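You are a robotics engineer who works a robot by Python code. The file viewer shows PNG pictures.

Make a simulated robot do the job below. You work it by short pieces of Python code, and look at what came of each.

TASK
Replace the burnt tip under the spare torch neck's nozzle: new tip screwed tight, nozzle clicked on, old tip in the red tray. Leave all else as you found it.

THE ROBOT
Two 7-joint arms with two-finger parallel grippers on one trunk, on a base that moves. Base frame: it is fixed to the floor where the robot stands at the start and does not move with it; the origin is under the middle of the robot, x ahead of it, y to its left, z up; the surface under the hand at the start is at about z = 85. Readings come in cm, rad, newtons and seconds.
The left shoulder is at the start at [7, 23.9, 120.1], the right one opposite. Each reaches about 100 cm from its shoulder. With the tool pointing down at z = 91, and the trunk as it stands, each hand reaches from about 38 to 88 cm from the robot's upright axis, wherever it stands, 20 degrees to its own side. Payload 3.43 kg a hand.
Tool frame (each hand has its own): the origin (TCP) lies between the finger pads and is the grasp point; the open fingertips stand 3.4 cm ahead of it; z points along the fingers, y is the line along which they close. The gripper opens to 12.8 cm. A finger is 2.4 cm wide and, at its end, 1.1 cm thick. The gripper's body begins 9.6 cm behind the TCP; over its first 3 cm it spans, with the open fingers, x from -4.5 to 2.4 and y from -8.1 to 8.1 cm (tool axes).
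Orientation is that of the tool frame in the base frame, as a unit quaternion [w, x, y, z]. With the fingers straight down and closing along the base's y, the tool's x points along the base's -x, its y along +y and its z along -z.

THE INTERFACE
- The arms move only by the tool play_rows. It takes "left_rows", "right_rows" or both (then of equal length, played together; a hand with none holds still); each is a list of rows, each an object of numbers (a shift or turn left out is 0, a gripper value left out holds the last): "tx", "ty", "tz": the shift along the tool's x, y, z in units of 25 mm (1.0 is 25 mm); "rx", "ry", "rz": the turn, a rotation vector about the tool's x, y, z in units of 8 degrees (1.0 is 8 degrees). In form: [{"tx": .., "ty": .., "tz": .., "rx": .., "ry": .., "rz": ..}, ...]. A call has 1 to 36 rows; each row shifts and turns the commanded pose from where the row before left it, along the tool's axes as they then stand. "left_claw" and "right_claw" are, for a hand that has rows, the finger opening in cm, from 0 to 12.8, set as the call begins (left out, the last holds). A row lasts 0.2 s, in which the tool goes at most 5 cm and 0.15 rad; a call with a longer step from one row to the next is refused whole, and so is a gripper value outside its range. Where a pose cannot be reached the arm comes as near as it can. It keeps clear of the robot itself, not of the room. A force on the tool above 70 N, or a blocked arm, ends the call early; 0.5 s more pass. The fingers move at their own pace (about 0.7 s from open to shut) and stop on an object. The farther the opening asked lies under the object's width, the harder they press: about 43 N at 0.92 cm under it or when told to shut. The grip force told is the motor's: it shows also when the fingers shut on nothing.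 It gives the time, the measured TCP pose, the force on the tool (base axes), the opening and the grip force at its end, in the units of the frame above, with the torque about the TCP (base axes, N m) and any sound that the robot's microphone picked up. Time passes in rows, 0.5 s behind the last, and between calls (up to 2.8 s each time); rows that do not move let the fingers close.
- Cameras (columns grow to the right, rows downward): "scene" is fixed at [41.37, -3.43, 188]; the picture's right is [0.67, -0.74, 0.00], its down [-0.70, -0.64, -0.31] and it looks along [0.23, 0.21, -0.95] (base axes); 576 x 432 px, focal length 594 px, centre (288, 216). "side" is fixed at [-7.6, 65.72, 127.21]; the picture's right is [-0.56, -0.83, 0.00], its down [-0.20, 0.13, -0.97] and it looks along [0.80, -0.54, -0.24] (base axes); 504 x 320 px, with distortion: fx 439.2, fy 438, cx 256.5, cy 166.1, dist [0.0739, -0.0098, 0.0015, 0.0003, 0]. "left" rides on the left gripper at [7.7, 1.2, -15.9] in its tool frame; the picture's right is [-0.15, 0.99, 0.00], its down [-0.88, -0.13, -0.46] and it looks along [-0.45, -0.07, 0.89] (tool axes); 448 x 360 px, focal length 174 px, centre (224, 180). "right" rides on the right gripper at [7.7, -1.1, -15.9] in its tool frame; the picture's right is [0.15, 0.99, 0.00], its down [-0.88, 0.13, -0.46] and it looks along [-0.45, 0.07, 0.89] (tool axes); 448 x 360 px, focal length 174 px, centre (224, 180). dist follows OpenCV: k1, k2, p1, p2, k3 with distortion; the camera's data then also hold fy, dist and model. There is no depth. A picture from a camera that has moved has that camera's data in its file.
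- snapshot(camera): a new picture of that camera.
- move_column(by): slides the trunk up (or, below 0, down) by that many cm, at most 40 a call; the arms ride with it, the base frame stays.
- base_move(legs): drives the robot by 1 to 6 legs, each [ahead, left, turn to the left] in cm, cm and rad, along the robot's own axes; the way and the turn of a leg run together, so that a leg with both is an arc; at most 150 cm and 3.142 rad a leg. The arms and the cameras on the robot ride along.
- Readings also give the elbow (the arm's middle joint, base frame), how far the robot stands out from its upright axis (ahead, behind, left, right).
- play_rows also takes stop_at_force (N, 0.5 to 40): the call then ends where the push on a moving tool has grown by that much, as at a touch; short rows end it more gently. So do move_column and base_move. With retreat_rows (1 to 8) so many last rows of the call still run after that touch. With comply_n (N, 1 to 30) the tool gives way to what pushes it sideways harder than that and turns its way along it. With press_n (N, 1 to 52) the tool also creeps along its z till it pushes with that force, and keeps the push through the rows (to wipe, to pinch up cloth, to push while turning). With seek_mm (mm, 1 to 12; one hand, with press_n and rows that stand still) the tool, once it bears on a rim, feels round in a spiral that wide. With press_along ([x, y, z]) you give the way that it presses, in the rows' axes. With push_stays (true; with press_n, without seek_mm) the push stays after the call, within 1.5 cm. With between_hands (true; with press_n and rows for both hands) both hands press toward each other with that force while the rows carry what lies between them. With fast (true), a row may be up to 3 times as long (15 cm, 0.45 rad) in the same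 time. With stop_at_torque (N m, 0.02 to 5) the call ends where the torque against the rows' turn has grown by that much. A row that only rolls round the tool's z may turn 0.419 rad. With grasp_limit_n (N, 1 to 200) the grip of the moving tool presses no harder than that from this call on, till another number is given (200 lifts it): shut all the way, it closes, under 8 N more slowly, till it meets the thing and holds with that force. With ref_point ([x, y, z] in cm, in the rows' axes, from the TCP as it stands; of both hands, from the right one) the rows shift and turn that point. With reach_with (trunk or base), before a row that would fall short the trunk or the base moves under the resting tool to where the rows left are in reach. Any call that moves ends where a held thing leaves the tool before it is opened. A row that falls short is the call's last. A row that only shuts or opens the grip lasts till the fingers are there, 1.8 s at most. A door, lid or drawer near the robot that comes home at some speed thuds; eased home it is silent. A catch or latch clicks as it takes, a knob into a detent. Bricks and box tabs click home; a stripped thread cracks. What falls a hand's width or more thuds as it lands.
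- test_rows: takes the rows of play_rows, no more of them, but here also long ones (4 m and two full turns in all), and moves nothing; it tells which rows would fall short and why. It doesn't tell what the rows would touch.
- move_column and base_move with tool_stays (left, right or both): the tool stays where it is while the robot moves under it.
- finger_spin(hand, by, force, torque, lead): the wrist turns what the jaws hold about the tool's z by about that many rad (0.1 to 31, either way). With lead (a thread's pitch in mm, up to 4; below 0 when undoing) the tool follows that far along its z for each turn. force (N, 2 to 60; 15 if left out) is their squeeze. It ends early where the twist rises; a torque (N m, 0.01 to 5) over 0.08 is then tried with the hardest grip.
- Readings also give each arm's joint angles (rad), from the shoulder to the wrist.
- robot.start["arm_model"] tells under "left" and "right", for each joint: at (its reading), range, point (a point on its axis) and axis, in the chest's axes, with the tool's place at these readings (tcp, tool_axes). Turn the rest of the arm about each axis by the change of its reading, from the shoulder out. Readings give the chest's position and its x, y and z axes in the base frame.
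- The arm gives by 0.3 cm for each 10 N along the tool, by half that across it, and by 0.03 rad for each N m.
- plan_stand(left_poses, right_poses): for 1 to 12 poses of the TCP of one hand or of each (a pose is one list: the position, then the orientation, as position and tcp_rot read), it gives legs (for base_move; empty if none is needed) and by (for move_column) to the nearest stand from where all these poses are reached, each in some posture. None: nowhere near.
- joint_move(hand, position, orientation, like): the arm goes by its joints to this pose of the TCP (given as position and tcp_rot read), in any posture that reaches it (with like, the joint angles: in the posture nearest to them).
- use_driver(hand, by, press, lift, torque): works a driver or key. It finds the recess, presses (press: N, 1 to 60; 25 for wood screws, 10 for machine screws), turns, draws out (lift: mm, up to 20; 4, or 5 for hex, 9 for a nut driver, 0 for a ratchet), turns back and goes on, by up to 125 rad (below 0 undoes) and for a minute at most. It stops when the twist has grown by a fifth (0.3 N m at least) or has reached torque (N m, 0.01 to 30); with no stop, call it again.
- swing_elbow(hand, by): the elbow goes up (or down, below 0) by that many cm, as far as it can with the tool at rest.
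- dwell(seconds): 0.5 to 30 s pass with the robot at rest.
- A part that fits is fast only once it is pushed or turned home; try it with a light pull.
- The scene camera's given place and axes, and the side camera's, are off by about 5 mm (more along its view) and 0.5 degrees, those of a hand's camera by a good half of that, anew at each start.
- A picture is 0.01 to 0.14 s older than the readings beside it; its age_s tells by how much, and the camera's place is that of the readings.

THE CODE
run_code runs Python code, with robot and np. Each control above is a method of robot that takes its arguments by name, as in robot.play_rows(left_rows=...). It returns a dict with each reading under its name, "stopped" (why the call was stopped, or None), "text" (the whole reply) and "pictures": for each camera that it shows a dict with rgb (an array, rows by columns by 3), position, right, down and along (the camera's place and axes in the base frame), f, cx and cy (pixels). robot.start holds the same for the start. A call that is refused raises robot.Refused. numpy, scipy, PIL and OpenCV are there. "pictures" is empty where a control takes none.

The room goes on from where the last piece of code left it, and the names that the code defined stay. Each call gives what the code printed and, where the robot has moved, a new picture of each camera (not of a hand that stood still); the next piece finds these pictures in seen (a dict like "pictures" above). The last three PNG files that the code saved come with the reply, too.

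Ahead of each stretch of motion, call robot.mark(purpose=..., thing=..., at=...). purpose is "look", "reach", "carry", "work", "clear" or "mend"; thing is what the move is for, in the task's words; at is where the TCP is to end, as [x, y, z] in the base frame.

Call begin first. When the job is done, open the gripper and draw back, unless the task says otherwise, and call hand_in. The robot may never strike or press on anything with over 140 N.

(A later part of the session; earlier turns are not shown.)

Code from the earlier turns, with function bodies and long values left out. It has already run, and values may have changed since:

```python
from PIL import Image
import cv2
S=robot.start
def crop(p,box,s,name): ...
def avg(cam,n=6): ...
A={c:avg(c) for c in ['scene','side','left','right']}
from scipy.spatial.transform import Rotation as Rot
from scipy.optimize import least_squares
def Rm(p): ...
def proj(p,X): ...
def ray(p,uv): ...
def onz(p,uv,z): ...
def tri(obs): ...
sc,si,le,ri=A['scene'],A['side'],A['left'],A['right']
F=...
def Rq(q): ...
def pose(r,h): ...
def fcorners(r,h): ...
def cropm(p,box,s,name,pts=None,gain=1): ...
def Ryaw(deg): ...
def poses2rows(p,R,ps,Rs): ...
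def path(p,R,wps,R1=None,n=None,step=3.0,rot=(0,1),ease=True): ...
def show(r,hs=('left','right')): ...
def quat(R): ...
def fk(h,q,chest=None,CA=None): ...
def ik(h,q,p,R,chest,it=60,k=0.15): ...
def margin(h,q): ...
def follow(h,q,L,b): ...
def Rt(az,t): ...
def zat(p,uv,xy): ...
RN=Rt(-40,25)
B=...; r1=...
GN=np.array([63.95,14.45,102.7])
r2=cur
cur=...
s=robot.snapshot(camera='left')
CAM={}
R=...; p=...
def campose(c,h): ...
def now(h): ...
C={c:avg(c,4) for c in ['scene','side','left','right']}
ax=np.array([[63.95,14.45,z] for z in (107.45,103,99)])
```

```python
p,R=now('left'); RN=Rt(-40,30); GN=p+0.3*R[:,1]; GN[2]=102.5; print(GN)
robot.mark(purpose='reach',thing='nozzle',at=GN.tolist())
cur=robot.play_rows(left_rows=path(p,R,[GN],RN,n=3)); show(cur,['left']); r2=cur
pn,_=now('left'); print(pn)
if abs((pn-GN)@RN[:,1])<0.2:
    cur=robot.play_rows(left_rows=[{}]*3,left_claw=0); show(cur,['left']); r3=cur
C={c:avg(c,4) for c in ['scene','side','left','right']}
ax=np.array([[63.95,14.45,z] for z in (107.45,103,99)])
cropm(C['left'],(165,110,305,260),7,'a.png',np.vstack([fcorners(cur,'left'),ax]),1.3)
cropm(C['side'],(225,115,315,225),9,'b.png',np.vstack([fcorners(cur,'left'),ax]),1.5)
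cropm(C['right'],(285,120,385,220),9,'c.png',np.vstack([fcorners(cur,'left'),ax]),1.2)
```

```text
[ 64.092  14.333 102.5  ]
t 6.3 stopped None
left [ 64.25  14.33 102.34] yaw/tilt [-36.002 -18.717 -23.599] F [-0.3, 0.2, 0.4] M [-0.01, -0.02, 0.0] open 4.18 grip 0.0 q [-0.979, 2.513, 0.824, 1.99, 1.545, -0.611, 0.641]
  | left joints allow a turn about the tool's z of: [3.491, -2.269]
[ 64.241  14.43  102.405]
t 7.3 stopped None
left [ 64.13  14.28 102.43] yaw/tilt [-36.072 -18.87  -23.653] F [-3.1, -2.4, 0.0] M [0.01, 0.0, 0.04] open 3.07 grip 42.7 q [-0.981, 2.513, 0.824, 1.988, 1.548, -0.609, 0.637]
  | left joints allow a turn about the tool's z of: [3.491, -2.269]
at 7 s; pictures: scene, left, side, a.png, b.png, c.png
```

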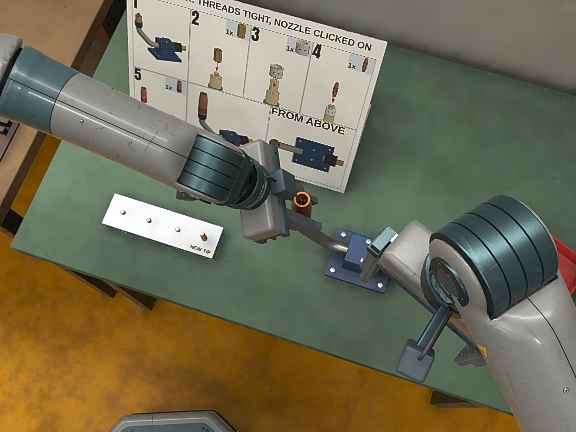

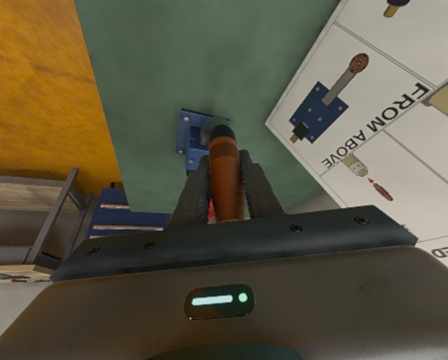

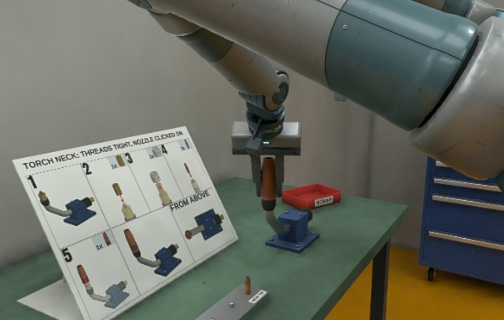

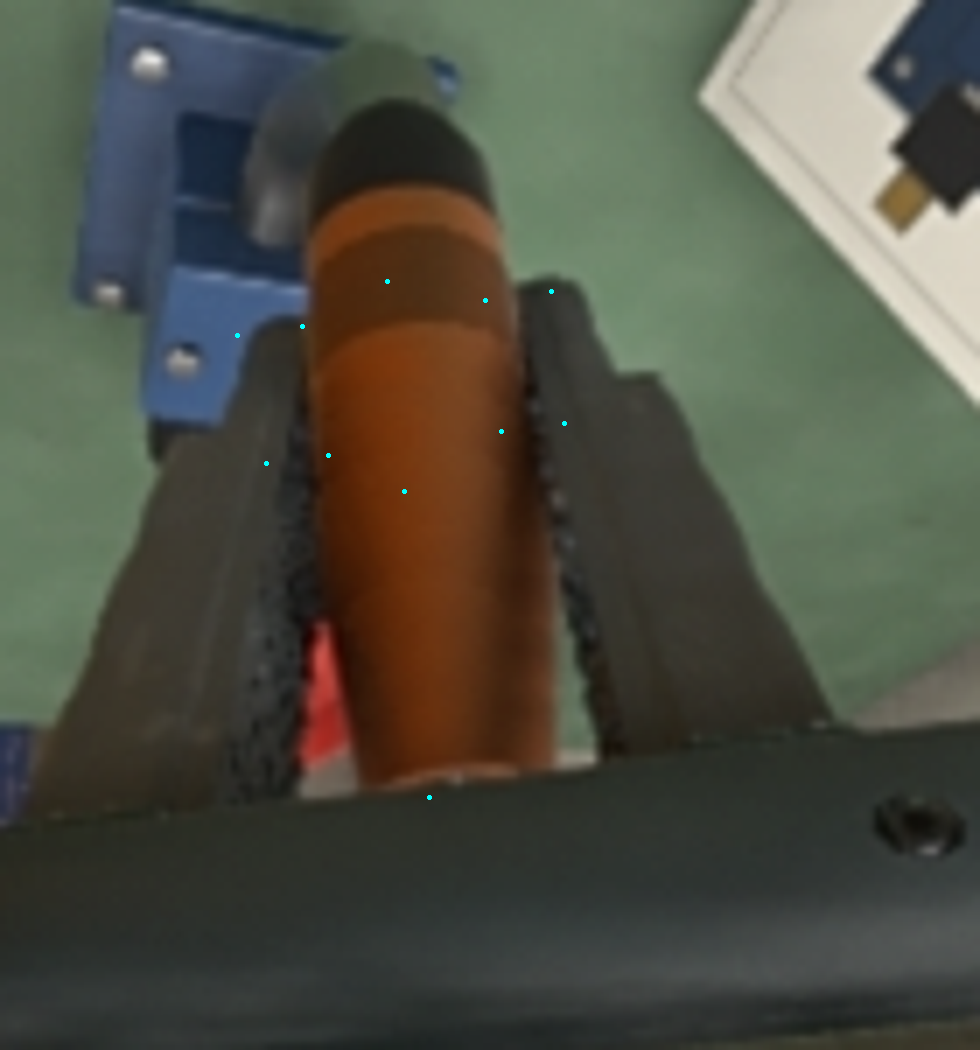

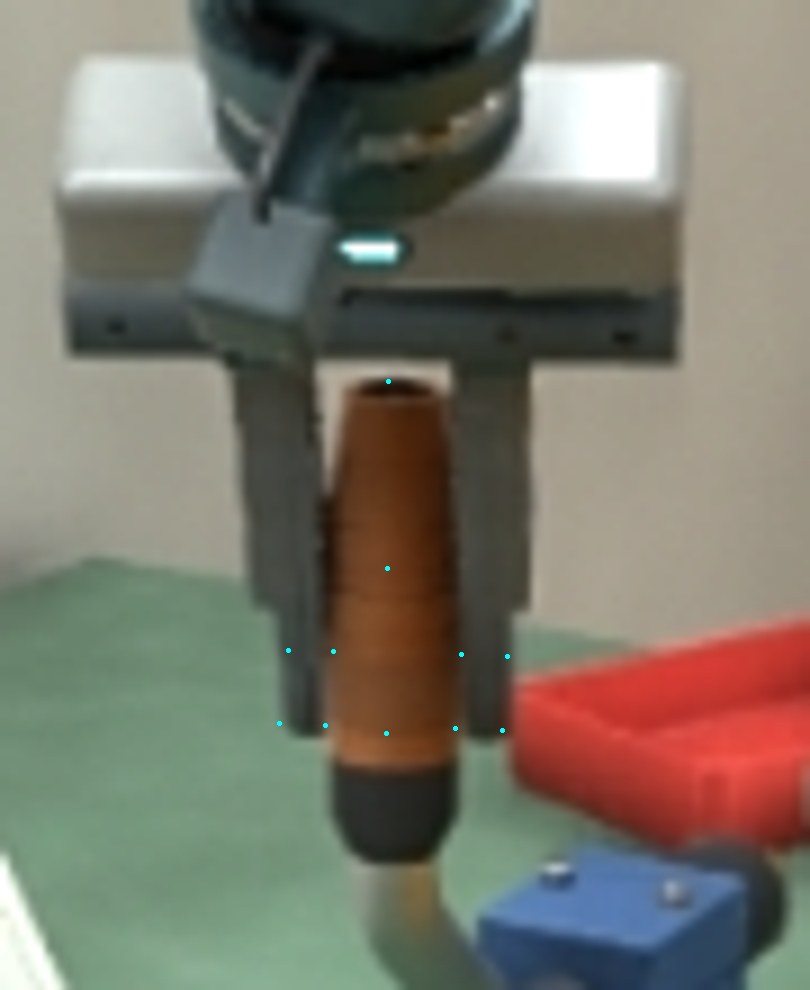

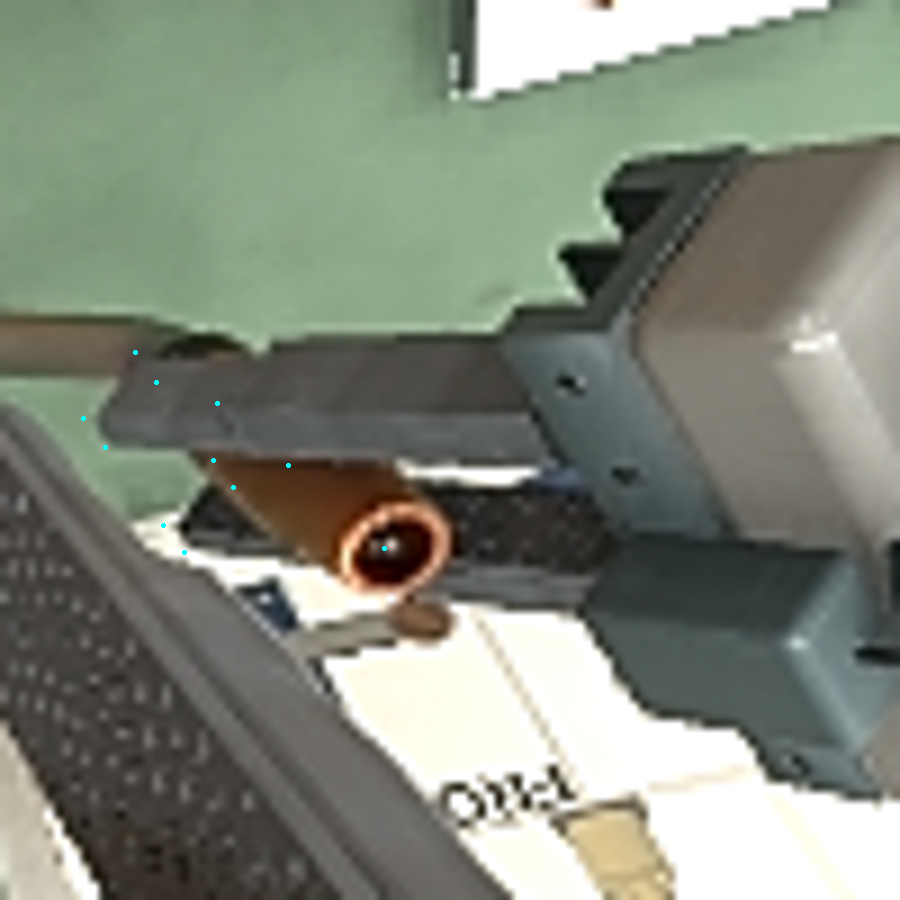

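```python
NG=now('left'); NGr=pose(r3,'left'); print(NG[0]); CN=C
def shift(R,d,n):
    t=R.T@np.array(d,float)/2.5/n; return [dict(tx=float(t[0]),ty=float(t[1]),tz=float(t[2])) for _ in range(n)]
R=NG[1]
robot.mark(purpose='work',thing='nozzle',at=(NG[0]+[0,0,11]).tolist())
cur=robot.play_rows(left_rows=shift(R,[-0.04,-0.04,2.5],8)); show(cur,['left']); r4=cur
if cur['stopped'] is None and np.linalg.norm(cur['left_wrist_force'])<10:
    cur=robot.play_rows(left_rows=shift(R,[0,0,8.5],11)); show(cur,['left']); r5=cur
C={c:avg(c,4) for c in ['scene','side','left','right']}
cropm(C['left'],(165,110,305,260),7,'a.png',None,1.3)
cropm(C['side'],(225,85,315,225),8,'b.png',None,1.5)
cropm(C['right'],(285,120,405,240),8,'c.png',None,1.2)
```

```text
[ 64.199  14.362 102.401]
t 9.2 stopped None
left [ 64.06  14.53 105.11] yaw/tilt [-35.994 -18.641 -23.743] F [0.6, -0.9, -2.1] M [-0.04, 0.05, 0.02] open 3.07 grip 43.3 q [-0.935, 2.501, 0.841, 1.988, 1.628, -0.642, 0.581]
  | left joints allow a turn about the tool's z of: [3.491, -2.443]
  | heard: pop
t 12.0 stopped None
left [ 64.05  14.61 113.23] yaw/tilt [-36.072 -18.87  -23.653] F [-0.2, 0.7, -1.9] M [-0.02, 0.0, -0.01] open 3.07 grip 42.9 q [-0.84, 2.478, 0.937, 1.932, 1.845, -0.787, 0.429]
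  | left joints allow a turn about the tool's z of: [3.491, -2.618]
at 12 s; pictures: scene, left, side, a.png, b.png, c.png
```

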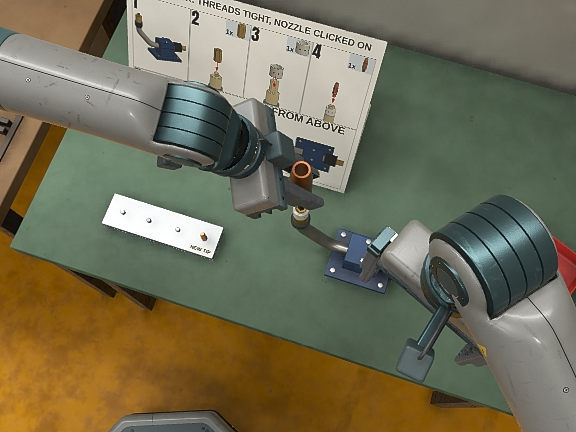

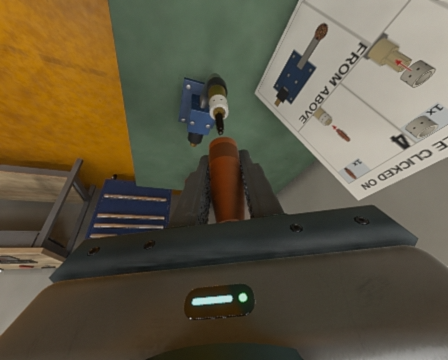

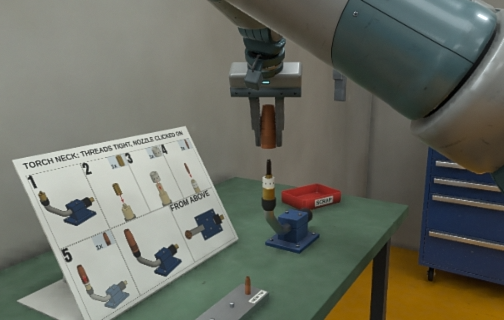

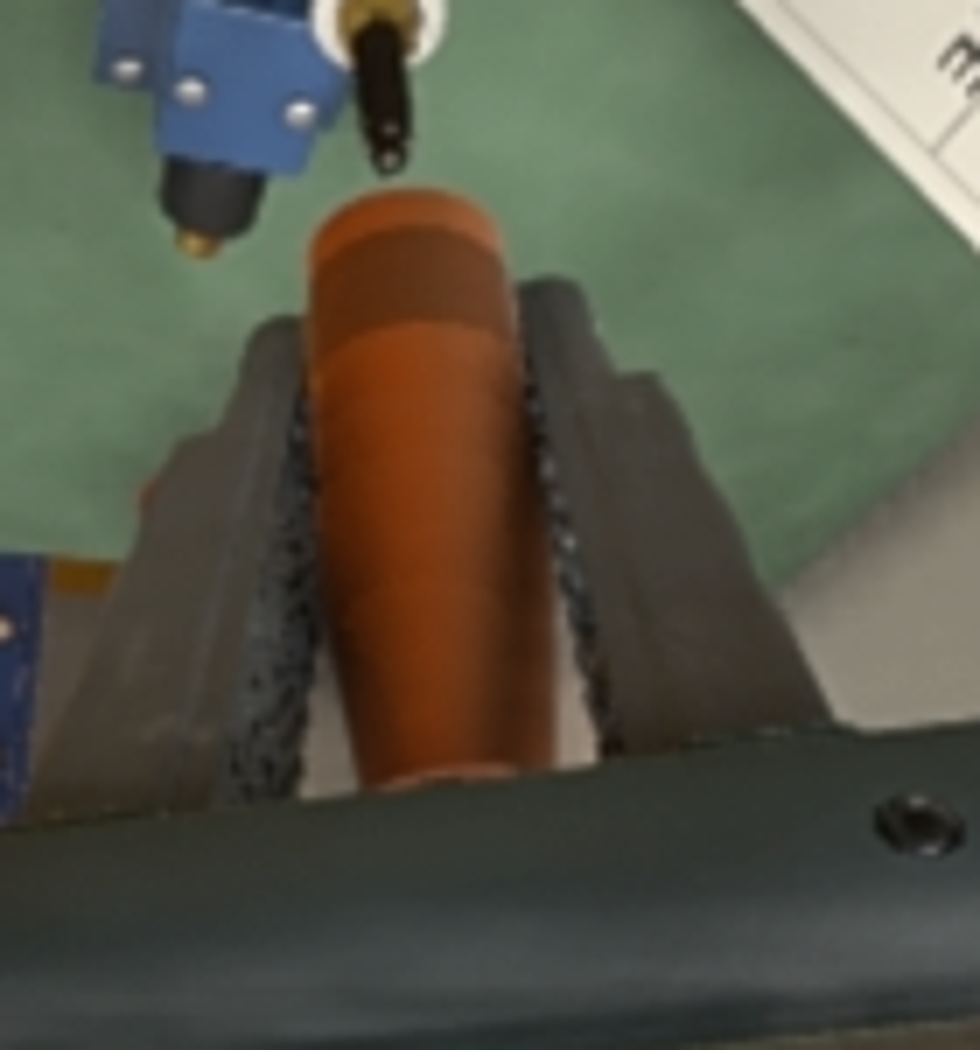

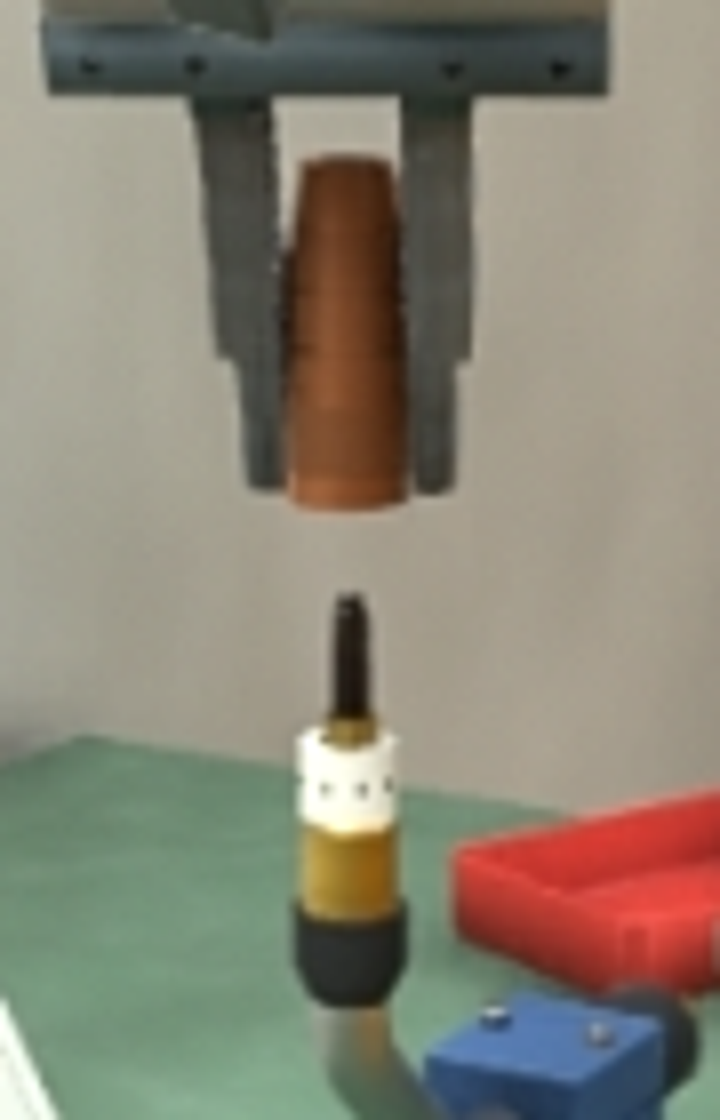

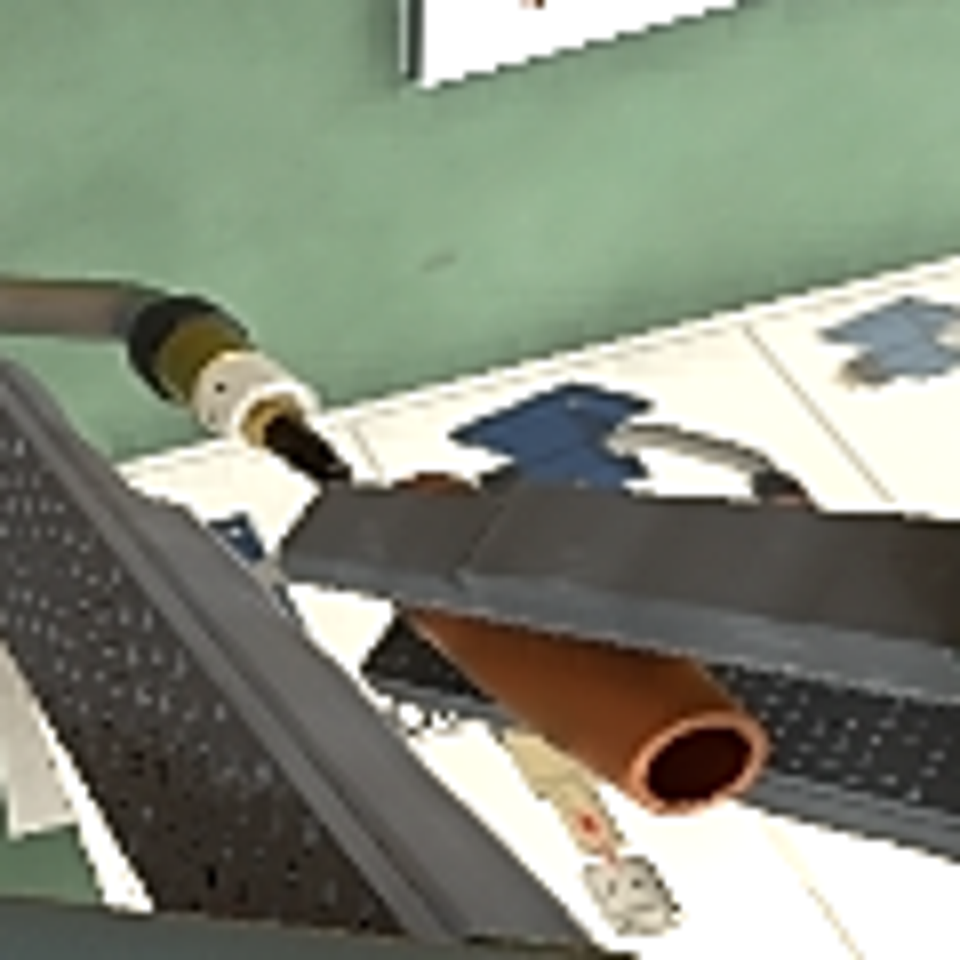

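```python
C0=C
for nm,uv in [('tip top',(268.8,85+594/8)),('holder top',(268.8,85+718/8)),('diff top',(268.8,85+738/8))]: print(nm,zat(si,uv,(64,14.3)))
pl,Rl=now('left'); pr,Rr=now('right')
PARK=np.array([55,52,118.]); RR=Ryaw(-38); T=np.array([64.05,14.35])
n=19
rl=path(pl,Rl,[(62.5,21,115.5),PARK],Rl,n=16)+[{}]*3
rr=[{}]*6+path(pr,Rr,[(63.4,11.5,116.5),(T[0],T[1],111.8)],RR,n=13,rot=(0,.85))
t=robot.test_rows(left_rows=rl,right_rows=rr)['text'];print(t)
if 'every row' in t:
    robot.mark(purpose='reach',thing='burnt tip',at=[T[0],T[1],107.8])
    cur=robot.play_rows(left_rows=rl,right_rows=rr,right_claw=2.6); show(cur); r6=cur
    D={c:avg(c,6) for c in ['scene','side','left','right']}
    ax=np.array([[*T,z] for z in (107.1,103.6)])
    cropm(D['right'],(175,100,275,200),10,'a.png',np.vstack([fcorners(cur,'right'),ax]),1.3)
    cropm(D['side'],(235,115,305,215),10,'b.png',np.vstack([fcorners(cur,'right'),ax]),1.5)
    print(now('right')[0])
```

```text
tip top [ 63.979  14.27  107.019]
holder top [ 63.966  14.253 103.71 ]
diff top [ 63.964  14.25  103.171]
every row is in reach
t 17.1 stopped None
left [ 55.12  52.11 118.01] yaw/tilt [-36.072 -18.87  -23.653] F [-0.7, 0.2, -1.5] M [-0.03, 0.0, 0.01] open 3.07 grip 42.8 q [-0.543, 1.761, 0.883, 1.709, 1.984, -1.388, -0.389]
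right [ 63.91  14.17 111.95] yaw/tilt [-37.812  -0.111  -0.325] F [0.0, -0.8, -0.9] M [0.0, -0.02, 0.0] open 2.61 grip 0.1 q [1.88, -0.119, -1.639, 1.044, -1.262, 1.632, -1.318]
  | left joints allow a turn about the tool's z of: [2.618, -4.014]
  | right joints allow a turn about the tool's z of: [4.538, -1.571]
[ 64.117  14.063 111.982]
at 17 s; pictures: scene, right, left, side, a.png, b.png
```

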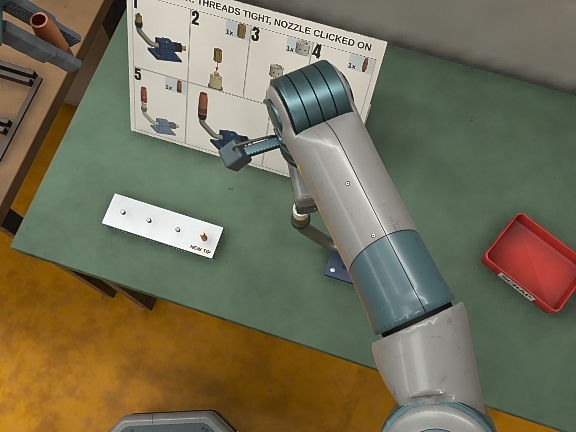

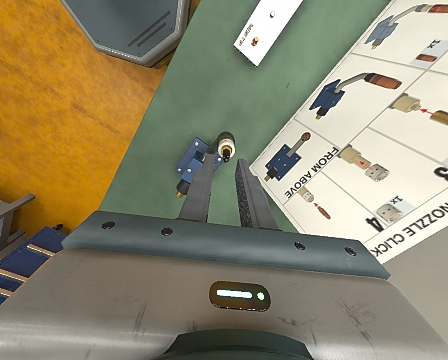

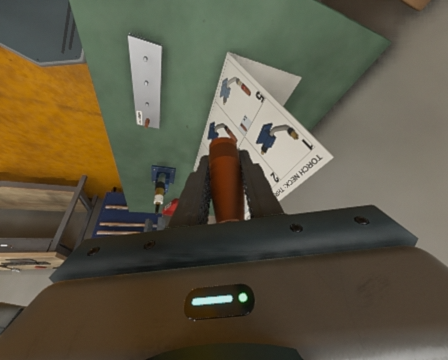

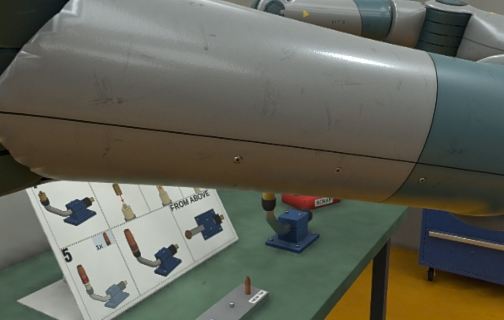

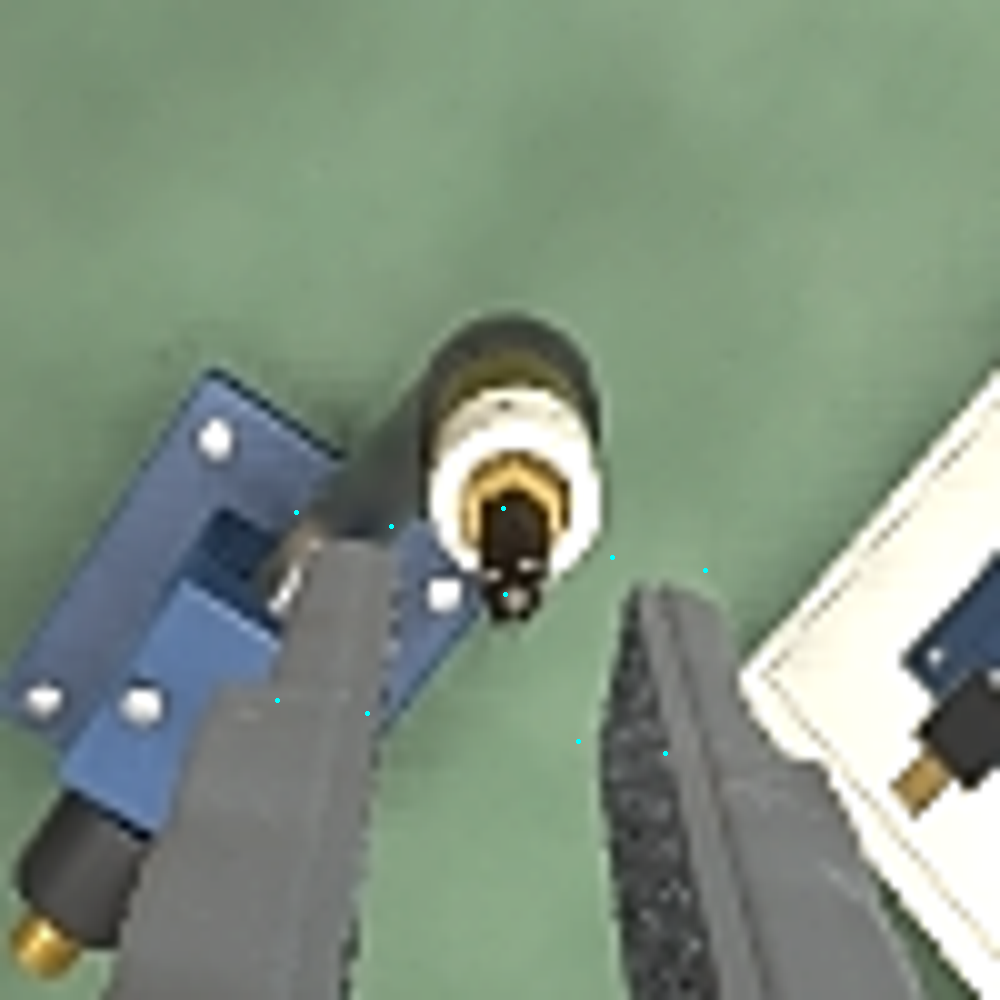

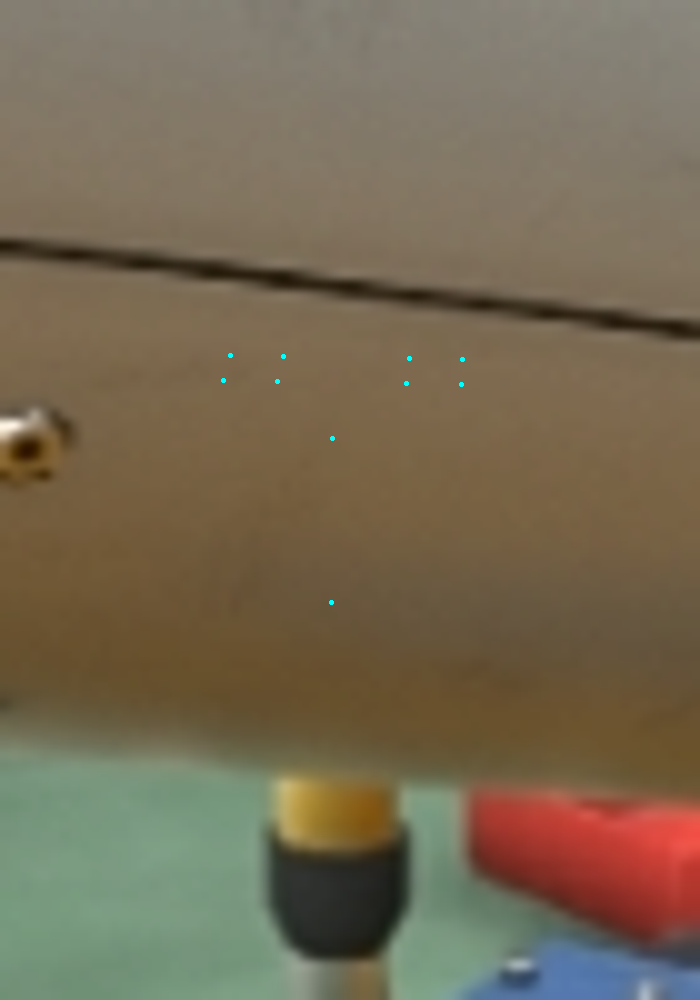

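```python
print(cur['left_elbow'])
CAM['right']=(np.array([7.7,-1.12,-15.9]),CAM['right'][1]); CAML0=CAM['left']
def toolcam(c,h):
    q=dict(c); q['position']=CAM[h][0]; M=CAM[h][1]; q['right'],q['down'],q['along']=M[:,0],M[:,1],M[:,2]; return q
def fc(o,zs=(3.4,)): return np.array([[x,s*o/2,z] for s in(-1,1) for x in(-1.2,1.2) for z in zs])
print(CAM['right'][1].T)
cropm(toolcam(D['right'],'right'),(185,125,265,235),9,'a.png',fc(2.61,(3.4,2,0,-2,-4,-6)),1.3)
cropm(toolcam(A['right'],'right'),(100,135,370,245),5,'b.png',fc(12.8,(3.4,2,0,-2,-4,-6)),1.3)
pr,Rr=now('right'); print(pr)
cropm(D['scene'],(275,165,335,240),13,'c.png',np.vstack([pr+fc(2.61+2.2)@Rr.T,[[*T,103.2],[*T,98.5]]]),1.3)
```

```text
[14.36, 65.59, 127.97]
[[ 0.147  0.989  0.   ]
 [-0.88   0.131 -0.456]
 [-0.451  0.067  0.89 ]]
[ 63.944  14.17  112.063]
at 17 s; pictures: a.png, b.png, c.png
```

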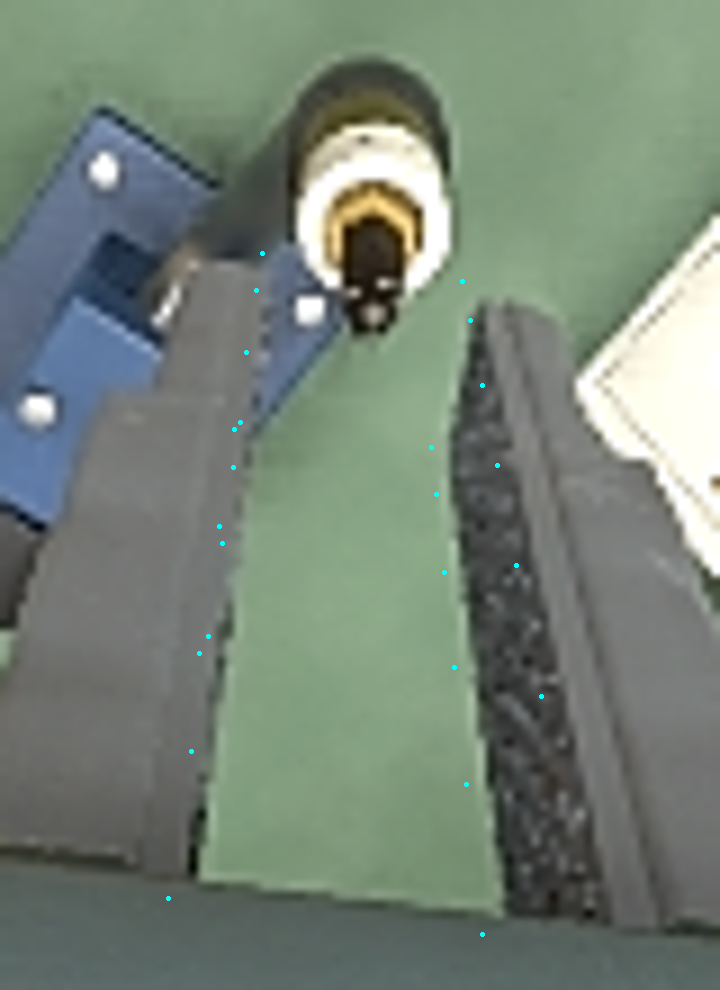

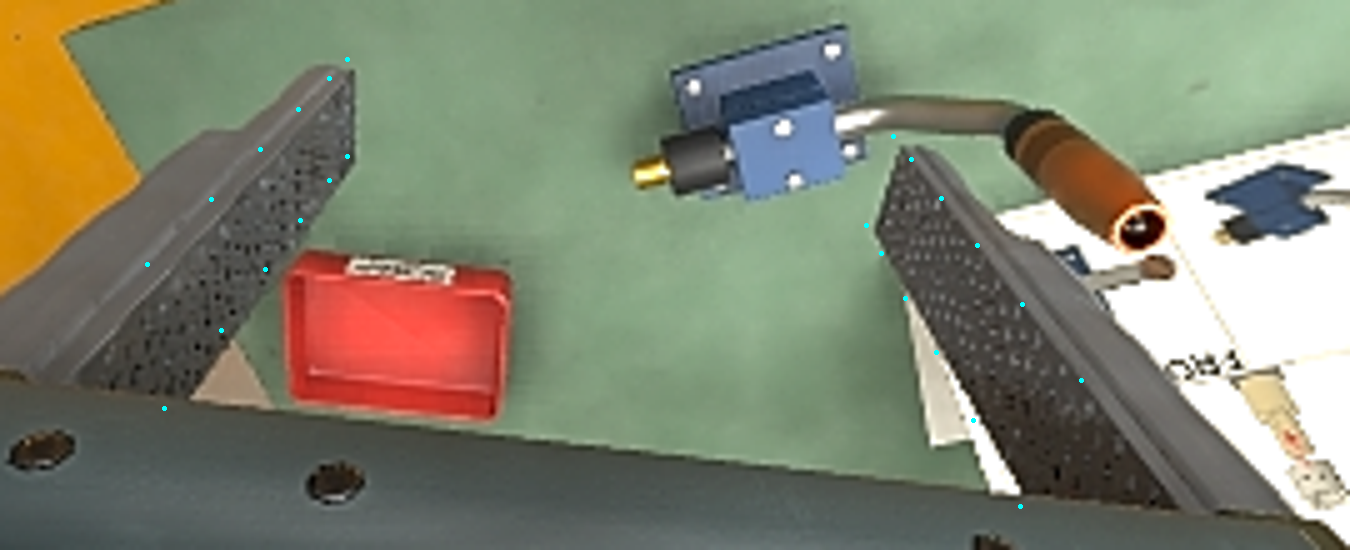

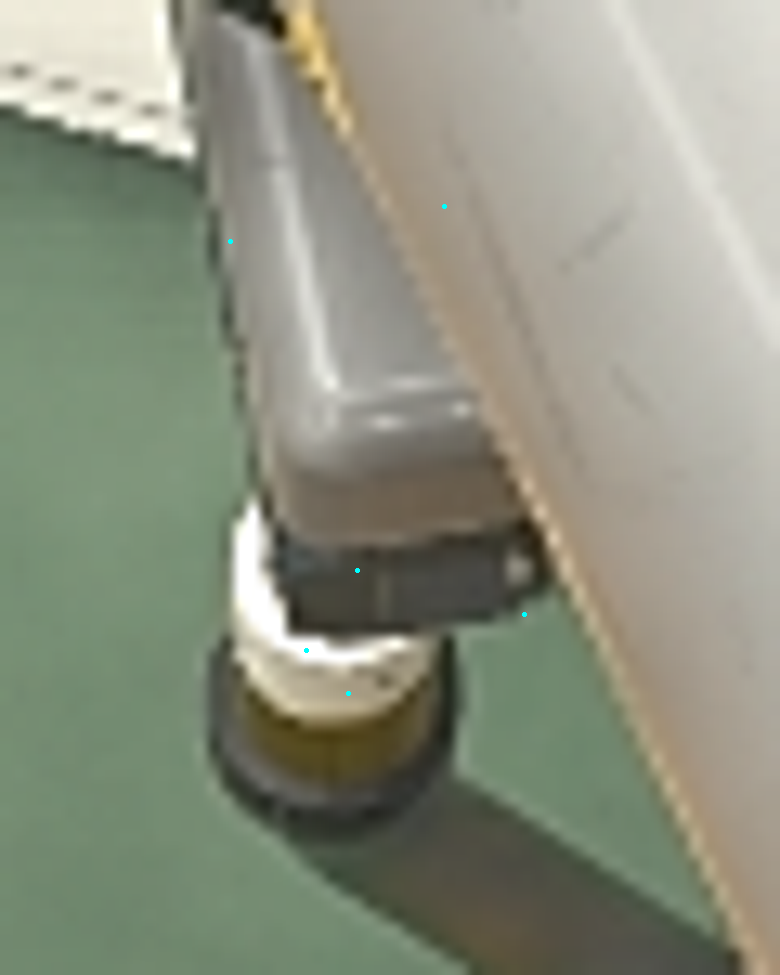

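```python
def cp(box,s): return lambda x,y:(box[0]+x/s,box[1]+y/s)
CAM['left']=(np.array([7.7,1.17,-15.9]),CAM['left'][1])
views={} # name -> (cam, pic, pose)
def hv(name,h,pic,r=None):
    p,R=campose(pic,h)
    if r is not None:
        p2,R2=pose(r,h); p=(p+p2)/2; R=R@Rot.from_rotvec(Rot.from_matrix(R.T@R2).as_rotvec()/2).as_matrix()
    views[name]=(h,pic,(p,R))
views['sc']=('scene',sc,None); views['si']=('side',si,None)
hv('rA','right',ri,S); hv('rD','right',D['right'],r6); hv('lA','left',le,S); hv('lB','left',B['left'],r1); hv('lN','left',CN['left'],r3); hv('l0','left',C0['left'],r5); hv('lD','left',D['left'],r6)
O=[]
for k,o in F.items():
    for p,uv in o: O.append(({id(sc):'sc',id(si):'si',id(ri):'rA'}[id(p)],k,uv,0.5 if k not in('tip','pin1') else 1.0))
c=cp((165,110),7)
O+=[('lB','noz',c(454,567),.5),('lB','scr1',c(196,90),.5),('lB','scr3',c(151,300),.5),('lB','card',c(670,123),.7),('lN','scr1',c(149,65),.5),('lN','scr3',c(108,293),.5),('lN','card',c(698,97),.7),('lN','t1',c(183,360),.5),
('l0','scr3',c(127,68),.5),('l0','t1',c(190,90),.5),('l0','t2',c(301,112),.5),('l0','otip',c(389,158),.6)]
c=cp((175,100),10)
O+=[('rD','scr1',c(215,440),.5),('rD','scr2',c(444,594),.5),('rD','scr3',c(42,700),.5),('rD','t1',c(143,705),.5),('rD','card',c(740,683),.7),('rD','otip',c(515,598),.6),('rD','dtop',c(516,503),.4)]
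c=cp((145,85),4); O+=[('rA','t1',c(446,302),.5),('rA','t2',c(456,344),.5)]
c=cp((240,145),9); O+=[('si','t1',c(538,620),.5),('si','t2',c(421,602),.5),('si','otip',(268.8,159.3),.6),('si','dtop',(268.8,177.2),.6),('si','card',(238,239.3),.7),('sc','card',(344.3,193.2),.7),('lA','card',(171.6,204),.7),('sc','t2',(270+786/8,180+491/8),.5)]
c=cp((285,120),8); O+=[('rA','dtop',c(272,419),.7)]
c=cp((60,70),5); O+=[('lA','scr1',c(377,537),.5),('lA','scr3',c(285,598),.5),('lA','tip',c(641,331),1),('lA','pin1',c(720,269),.6),('lA','pin2',c(803,212),.6),('lA','pin3',c(884,155),.6),('lA','h1',c(581,296),.6),('lA','h2',c(648,385),.6),('lA','h3',c(962,173),.6),('lA','h4',c(905,63),.6)]
c=cp((95,180),8); O+=[('sc','pin2',c(430,320),.6),('sc','pin3',c(223,254),.6),('sc','h1',c(935,627),.6),('sc','h2',c(1026,382),.6),('sc','h3',c(161,103),.6),('sc','h4',c(54,343),.6)]
c=cp((145,85),4); O+=[('rA','pin2',c(971,87),.7),('rA','pin3',c(1050,66),.7),('rA','h1',c(767,94),.6),('rA','h2',c(769,181),.6),('rA','h3',c(1087,98),.6),('rA','h4',c(1105,3),.6)]
c=cp((190,265),12); O+=[('si','h1',c(950,325),.7),('si','h2',c(628,222),.7)]
# observations of points fixed in the tool: (view, hand-view for pose or None, fn(params)->tool point, uv, sigma)
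TO=[]
c=cp((100,135),5)
for s,x,uv in [(-1,1,c(353,69)),(-1,-1,c(356,160)),(1,1,c(901,147)),(1,-1,c(874,229))]: TO.append(('rA','rA',('f',x,s,12.8),uv,.6))
c=cp((185,125),9)
for s,x,uv in [(-1,1,c(272,267)),(1,1,c(478,301)),(1,-1,c(452,445))]: TO.append(('rD','rD',('f',x,s,2.61),uv,.8))
c=cp((135,125),7)
for s,x,uv in [(-1,1,c(237,253)),(-1,-1,c(274,375)),(1,1,c(1031,135)),(1,-1,c(1028,265))]: TO.append(('lA','lA',('f',x,s,12.8),uv,.7))
def darkc(pic,uv,r=6):
    g=pic['rgb'].astype(float).mean(2); u,v=int(uv[0]),int(uv[1]); w=g[v-r:v+r+1,u-r-2:u+r+3]; m=(w<np.median(w)*0.75).astype(np.uint8)
    hull=cv2.convexHull(np.argwhere(m)[:,::-1].astype(np.float32)); M=cv2.moments(hull); return (u-r-2+M['m10']/M['m00']+.5,v-r+M['m01']/M['m00']+.5)
for vn,L in (('rA',[(108.4,225.2),(167,231.6),(300.5,246.5),(353,252.5)]),('lA',[(94,251),(150,244),(296,228),(361,220)])):
    for (i,s),uv in zip([(0,-1),(1,-1),(1,1),(0,1)],L):
        uv=darkc(views[vn][1],uv); TO.append((vn,vn,('s',i,s),uv,.5))
c=cp((225,115),9)
for (i,s),uv in zip([(0,1),(1,1),(1,-1),(0,-1)],[c(112,105),c(228,106),c(519,110),c(638,114)]): TO.append(('si','lB',('s',i,s),uv,.4))
c=cp((225,85),8)
for (i,s),uv in zip([(0,1),(1,1),(1,-1),(0,-1)],[c(91,66),c(194,66),c(453,68),c(559,69)]): TO.append(('si','l0',('s',i,s),uv,.4))
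def BA():
    global PT,CC,VP,GP
    names=sorted({o[1] for o in O}); hvn=[v for v in views if views[v][2] is not None]; cams=['scene','side','left','right']
    X0=np.array([tri([(views[v][1],uv) for v,k,uv,s in O if k==n])[0] for n in names])
    def un(x):
        i=0; cc={c:x[6*j:6*j+6] for j,c in enumerate(cams)}; i=24
        vp={v:(views[v][2][0]+x[i+6*j:i+6*j+3],views[v][2][1]@Rot.from_rotvec(x[i+6*j+3:i+6*j+6]).as_matrix()) for j,v in enumerate(hvn)}; i+=6*len(hvn)
        g=x[i:i+6]; pt=dict(zip(names,x[i+6:].reshape(-1,3))); return cc,vp,g,pt
    def res(x):
        cc,vp,g,pt=un(x); cam={v:mkcam(views[v][0],views[v][1],vp.get(v),cc) for v in views}
        r=[(proj(cam[v],pt[k])-uv)/s for v,k,uv,s in O]
        for v,hvw,d,uv,s in TO:
            q=np.array([d[1]*g[0],d[2]*(d[3]/2+g[5]),3.4]) if d[0]=='f' else np.array([g[1],d[2]*g[3+d[1]],g[2]]) if d[0]=='s' else np.array(d[1])
            r.append((proj(cam[v],vp[hvw][0]+vp[hvw][1]@q)-uv)/s)
        for c in cams: r.append(cc[c]/(np.array([.4,.4,.7,.007,.007,.007])*(1 if c in('scene','side') else .55)))
        r.append(x[24:24+6*len(hvn)]/np.tile([.05]*3+[.0015]*3,len(hvn)))
        r.append((pt['noz'][:2]-pt['otip'][:2])/.02); r.append((pt['noz'][:2]-pt['dtop'][:2])/.02); r.append([(g[0]-1.15)/.1,g[5]/.1])
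        r.append([(pt['noz']-vp['lN'][0])@vp['lN'][1][:,1]/.03])
        for f in EXTRA: r.append(np.atleast_1d(f(pt,vp)))
        return np.concatenate(r)
    x0=np.r_[np.zeros(24+6*len(hvn)),[1.15,2.2,-10.5,6.8,3.8,0],X0.ravel()]
    s=least_squares(res,x0,loss='soft_l1',f_scale=1.5,x_scale='jac'); CC,VP,GP,PT=un(s.x)
    cov=np.linalg.inv(s.jac.T@s.jac); sd=np.sqrt(np.diag(cov))[-3*len(names):].reshape(-1,3)
    print('rms',np.sqrt(np.mean(s.fun**2)),'g',GP)
    for c in cams: print(c,CC[c])
    for n,d in zip(names,sd): print(n,PT[n],d)
    return s
def mkcam(c,pic,vp=None,cc=None):
    cc=CC if cc is None else cc; q=dict(pic)
    if c in('left','right'):
        p,R=vp if vp is not None else campose(pic,c); pos=p+R@CAM[c][0]; M=R@CAM[c][1]
    else: pos=np.array(pic['position']); M=Rm(pic).T
    q['position']=pos+M@cc[c][:3]; M=M@Rot.from_rotvec(cc[c][3:]).as_matrix(); q['right'],q['down'],q['along']=M.T; return q
EXTRA=[]
s=BA()
p,R=VP['rD']; print('rD',p,views['rD'][2][0]); print('in tool',R.T@(PT['otip']-p),R.T@(PT['dtop']-p))
```

```text
rms 0.34888899456554007 g [  1.129   2.262 -10.479   5.362   2.945   0.09 ]
scene [-0.088 -0.028  0.353 -0.     0.001  0.   ]
side [-0.043 -0.114 -0.155  0.001 -0.001  0.001]
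left [-0.226  0.221  0.446 -0.001  0.001  0.003]
right [-0.181 -0.103 -0.258  0.001  0.     0.001]
card [76.28  14.469 85.28 ] [0.166 0.109 0.231]
dtop [ 63.884  14.492 103.47 ] [0.067 0.06  0.148]
h1 [51.018 23.483 86.138] [0.113 0.104 0.198]
h2 [56.43  25.957 86.196] [0.118 0.106 0.201]
h3 [47.851 45.093 86.424] [0.127 0.187 0.342]
h4 [42.363 42.663 86.32 ] [0.126 0.17  0.33 ]
noz [ 63.888  14.49  107.546] [0.066 0.059 0.103]
otip [ 63.886  14.486 107.28 ] [0.068 0.061 0.123]
pin1 [50.662 31.57  86.827] [0.133 0.123 0.233]
pin2 [48.417 36.594 86.752] [0.122 0.155 0.341]
pin3 [46.358 41.212 86.608] [0.124 0.172 0.348]
scr1 [63.72   6.489 86.369] [0.09  0.093 0.167]
scr2 [69.907  9.313 86.348] [0.115 0.096 0.193]
scr3 [67.247 -1.343 86.324] [0.098 0.11  0.169]
t1 [67.047  3.272 92.135] [0.1   0.108 0.155]
t2 [70.16   4.721 92.073] [0.11  0.097 0.17 ]
tip [52.759 26.927 89.439] [0.143 0.138 0.233]
rD [ 63.95   14.178 112.01 ] [ 63.927  14.17  112.006]
in tool [0.266 0.201 4.729] [0.292 0.203 8.539]
at 17 s; pictures: none, as the robot has not moved
```

```python
T=PT['otip'][:2].copy()
robot.mark(purpose='look',thing='burnt tip',at=list(cur['left_position']))
r=robot.swing_elbow(hand='left',by=12); show(r,['left']); print(r['left_elbow'])
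p,R=VP['rD']; G=np.array([*T,108.05])
robot.mark(purpose='reach',thing='burnt tip',at=G.tolist())
cur=robot.play_rows(right_rows=path(p,R,[G+[0,0,2],G],RR,n=5)); show(cur,['right']); r7=cur
def look(tag=None,o=None):
    E={c:avg(c,6) for c in ['side','right']}
    pr,Rr=campose(E['right'],'right'); print('cam pose',pr)
    a=cropm(mkcam('right',E['right'],(np.zeros(3),np.eye(3))),(190,120,260,210),10,None,np.array([[0,0,z] for z in(0.7,3.4,4.6)]),1.3)
    b=cropm(mkcam('side',E['side']),(238,125,298,215),10,None,np.array([[*T,z] for z in(107.28,103.47)]),1.6)
    im=Image.new('RGB',(a.width+b.width,a.height)); im.paste(a,(0,0)); im.paste(b,(a.width,0)); im.save('a.png'); return E
E=look()
```

```text
t 19.2 stopped None
left [ 55.09  52.11 118.04] yaw/tilt [-35.933 -18.884 -23.791] F [-0.5, -0.6, -2.5] M [0.01, -0.01, 0.0] open 3.07 grip 42.5 q [-0.086, 2.054, 0.082, 1.709, 2.344, -1.052, -0.628]
[12.04, 61.7, 139.99]
t 20.6 stopped None
right [ 63.85  14.44 107.98] yaw/tilt [-37.92    0.183   0.179] F [0.3, 0.4, 0.0] M [0.02, 0.0, 0.02] open 2.61 grip 0.1 q [1.827, -0.108, -1.662, 1.091, -1.29, 1.581, -1.292]
  | right joints allow a turn about the tool's z of: [4.538, -1.571]
cam pose [ 63.782  14.35  107.942]
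at 21 s; pictures: scene, right, side, a.png
```

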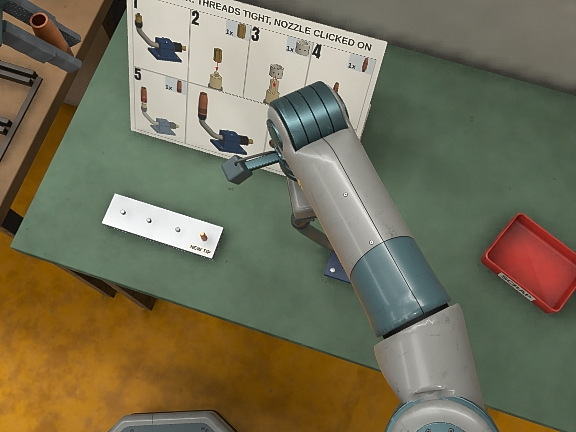

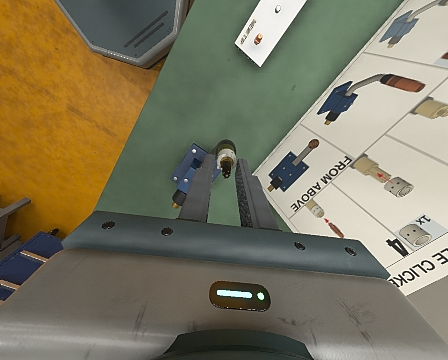

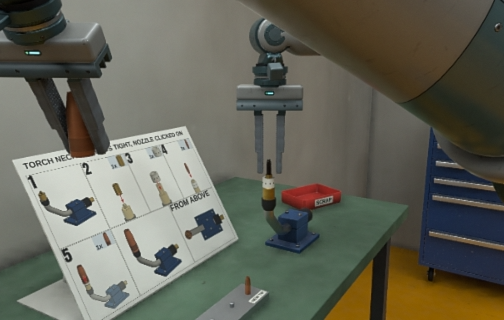

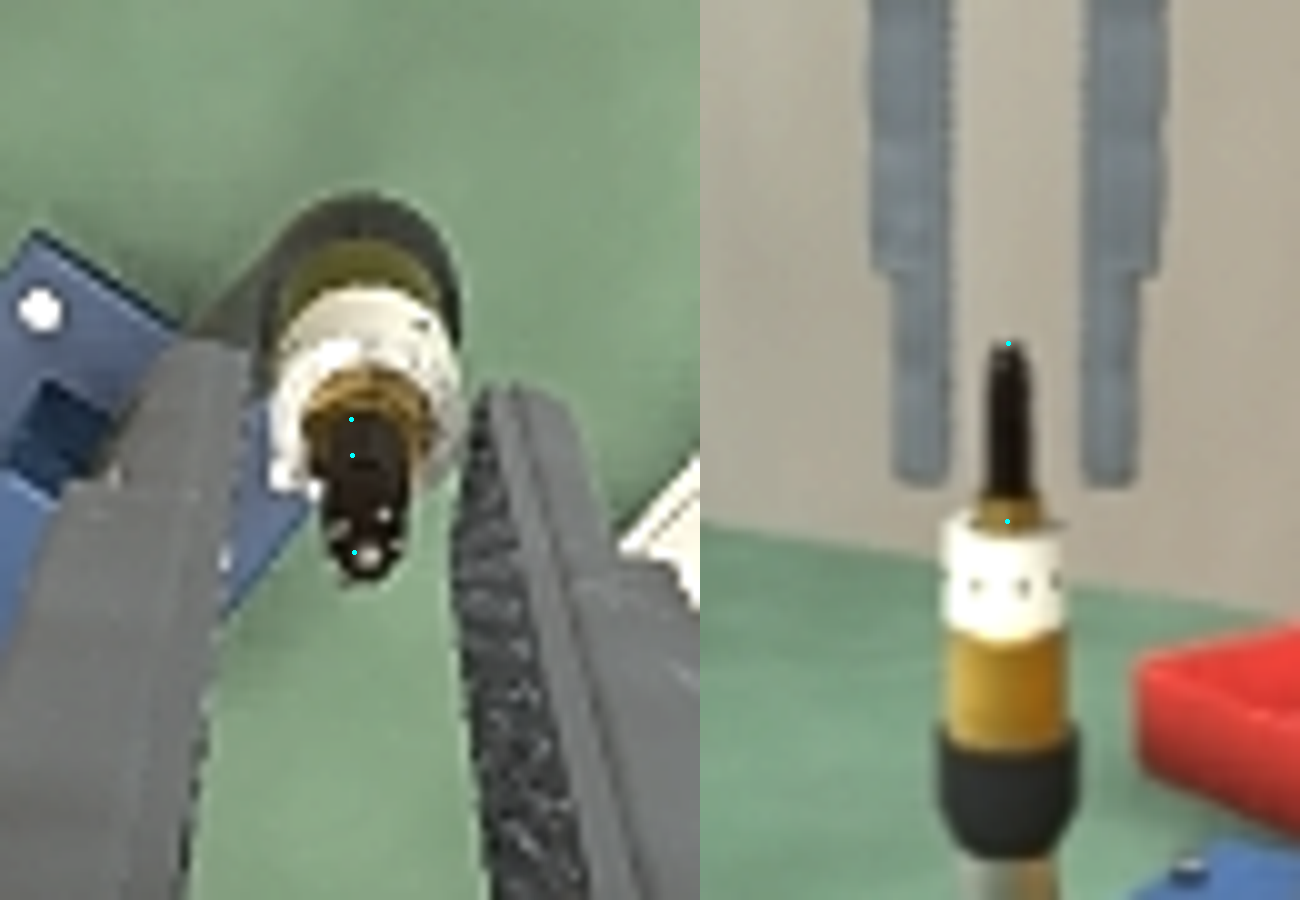

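```python
E0=E
robot.mark(purpose='work',thing='burnt tip',at=G.tolist())
cur=robot.play_rows(right_rows=[dict(ty=0.13/2.5),{},{},{}],right_claw=0); show(cur,['right']); r8=cur
E1=look(); Image.open('a.png').save('b.png')
if np.linalg.norm(cur['right_wrist_force'])<10:
    cur=robot.play_rows(right_rows=[dict(rz=-x,tz=-x*8/360*0.125/2.5) for x in (0.5,1,1.5,2,2,2,1.5)]+[{},{}],stop_at_torque=1.0); show(cur,['right']); r9=cur
    E=look()
```

```text
t 21.4 stopped None
right [ 63.87  14.57 107.98] yaw/tilt [-38.428   0.184   0.179] F [-1.1, -0.5, 0.0] M [-0.02, 0.03, 0.0] open 0.97 grip 43.0 q [1.826, -0.115, -1.662, 1.079, -1.288, 1.583, -1.286]
  | right joints allow a turn about the tool's z of: [4.538, -1.571]
cam pose [ 63.774  14.456 107.879]
t 23.4 stopped None
right [ 63.92  14.51 108.04] yaw/tilt [45.795 -0.239  0.272] F [1.2, -5.7, -0.9] M [-0.15, -0.13, -0.01] open 0.97 grip 42.8 q [1.784, -0.115, -1.583, 1.077, -1.367, 1.641, -2.745]
  | right joints allow a turn about the tool's z of: [6.109, -0.175]
cam pose [ 63.88   14.378 107.983]
at 23 s; pictures: scene, right, side, b.png, a.png
```

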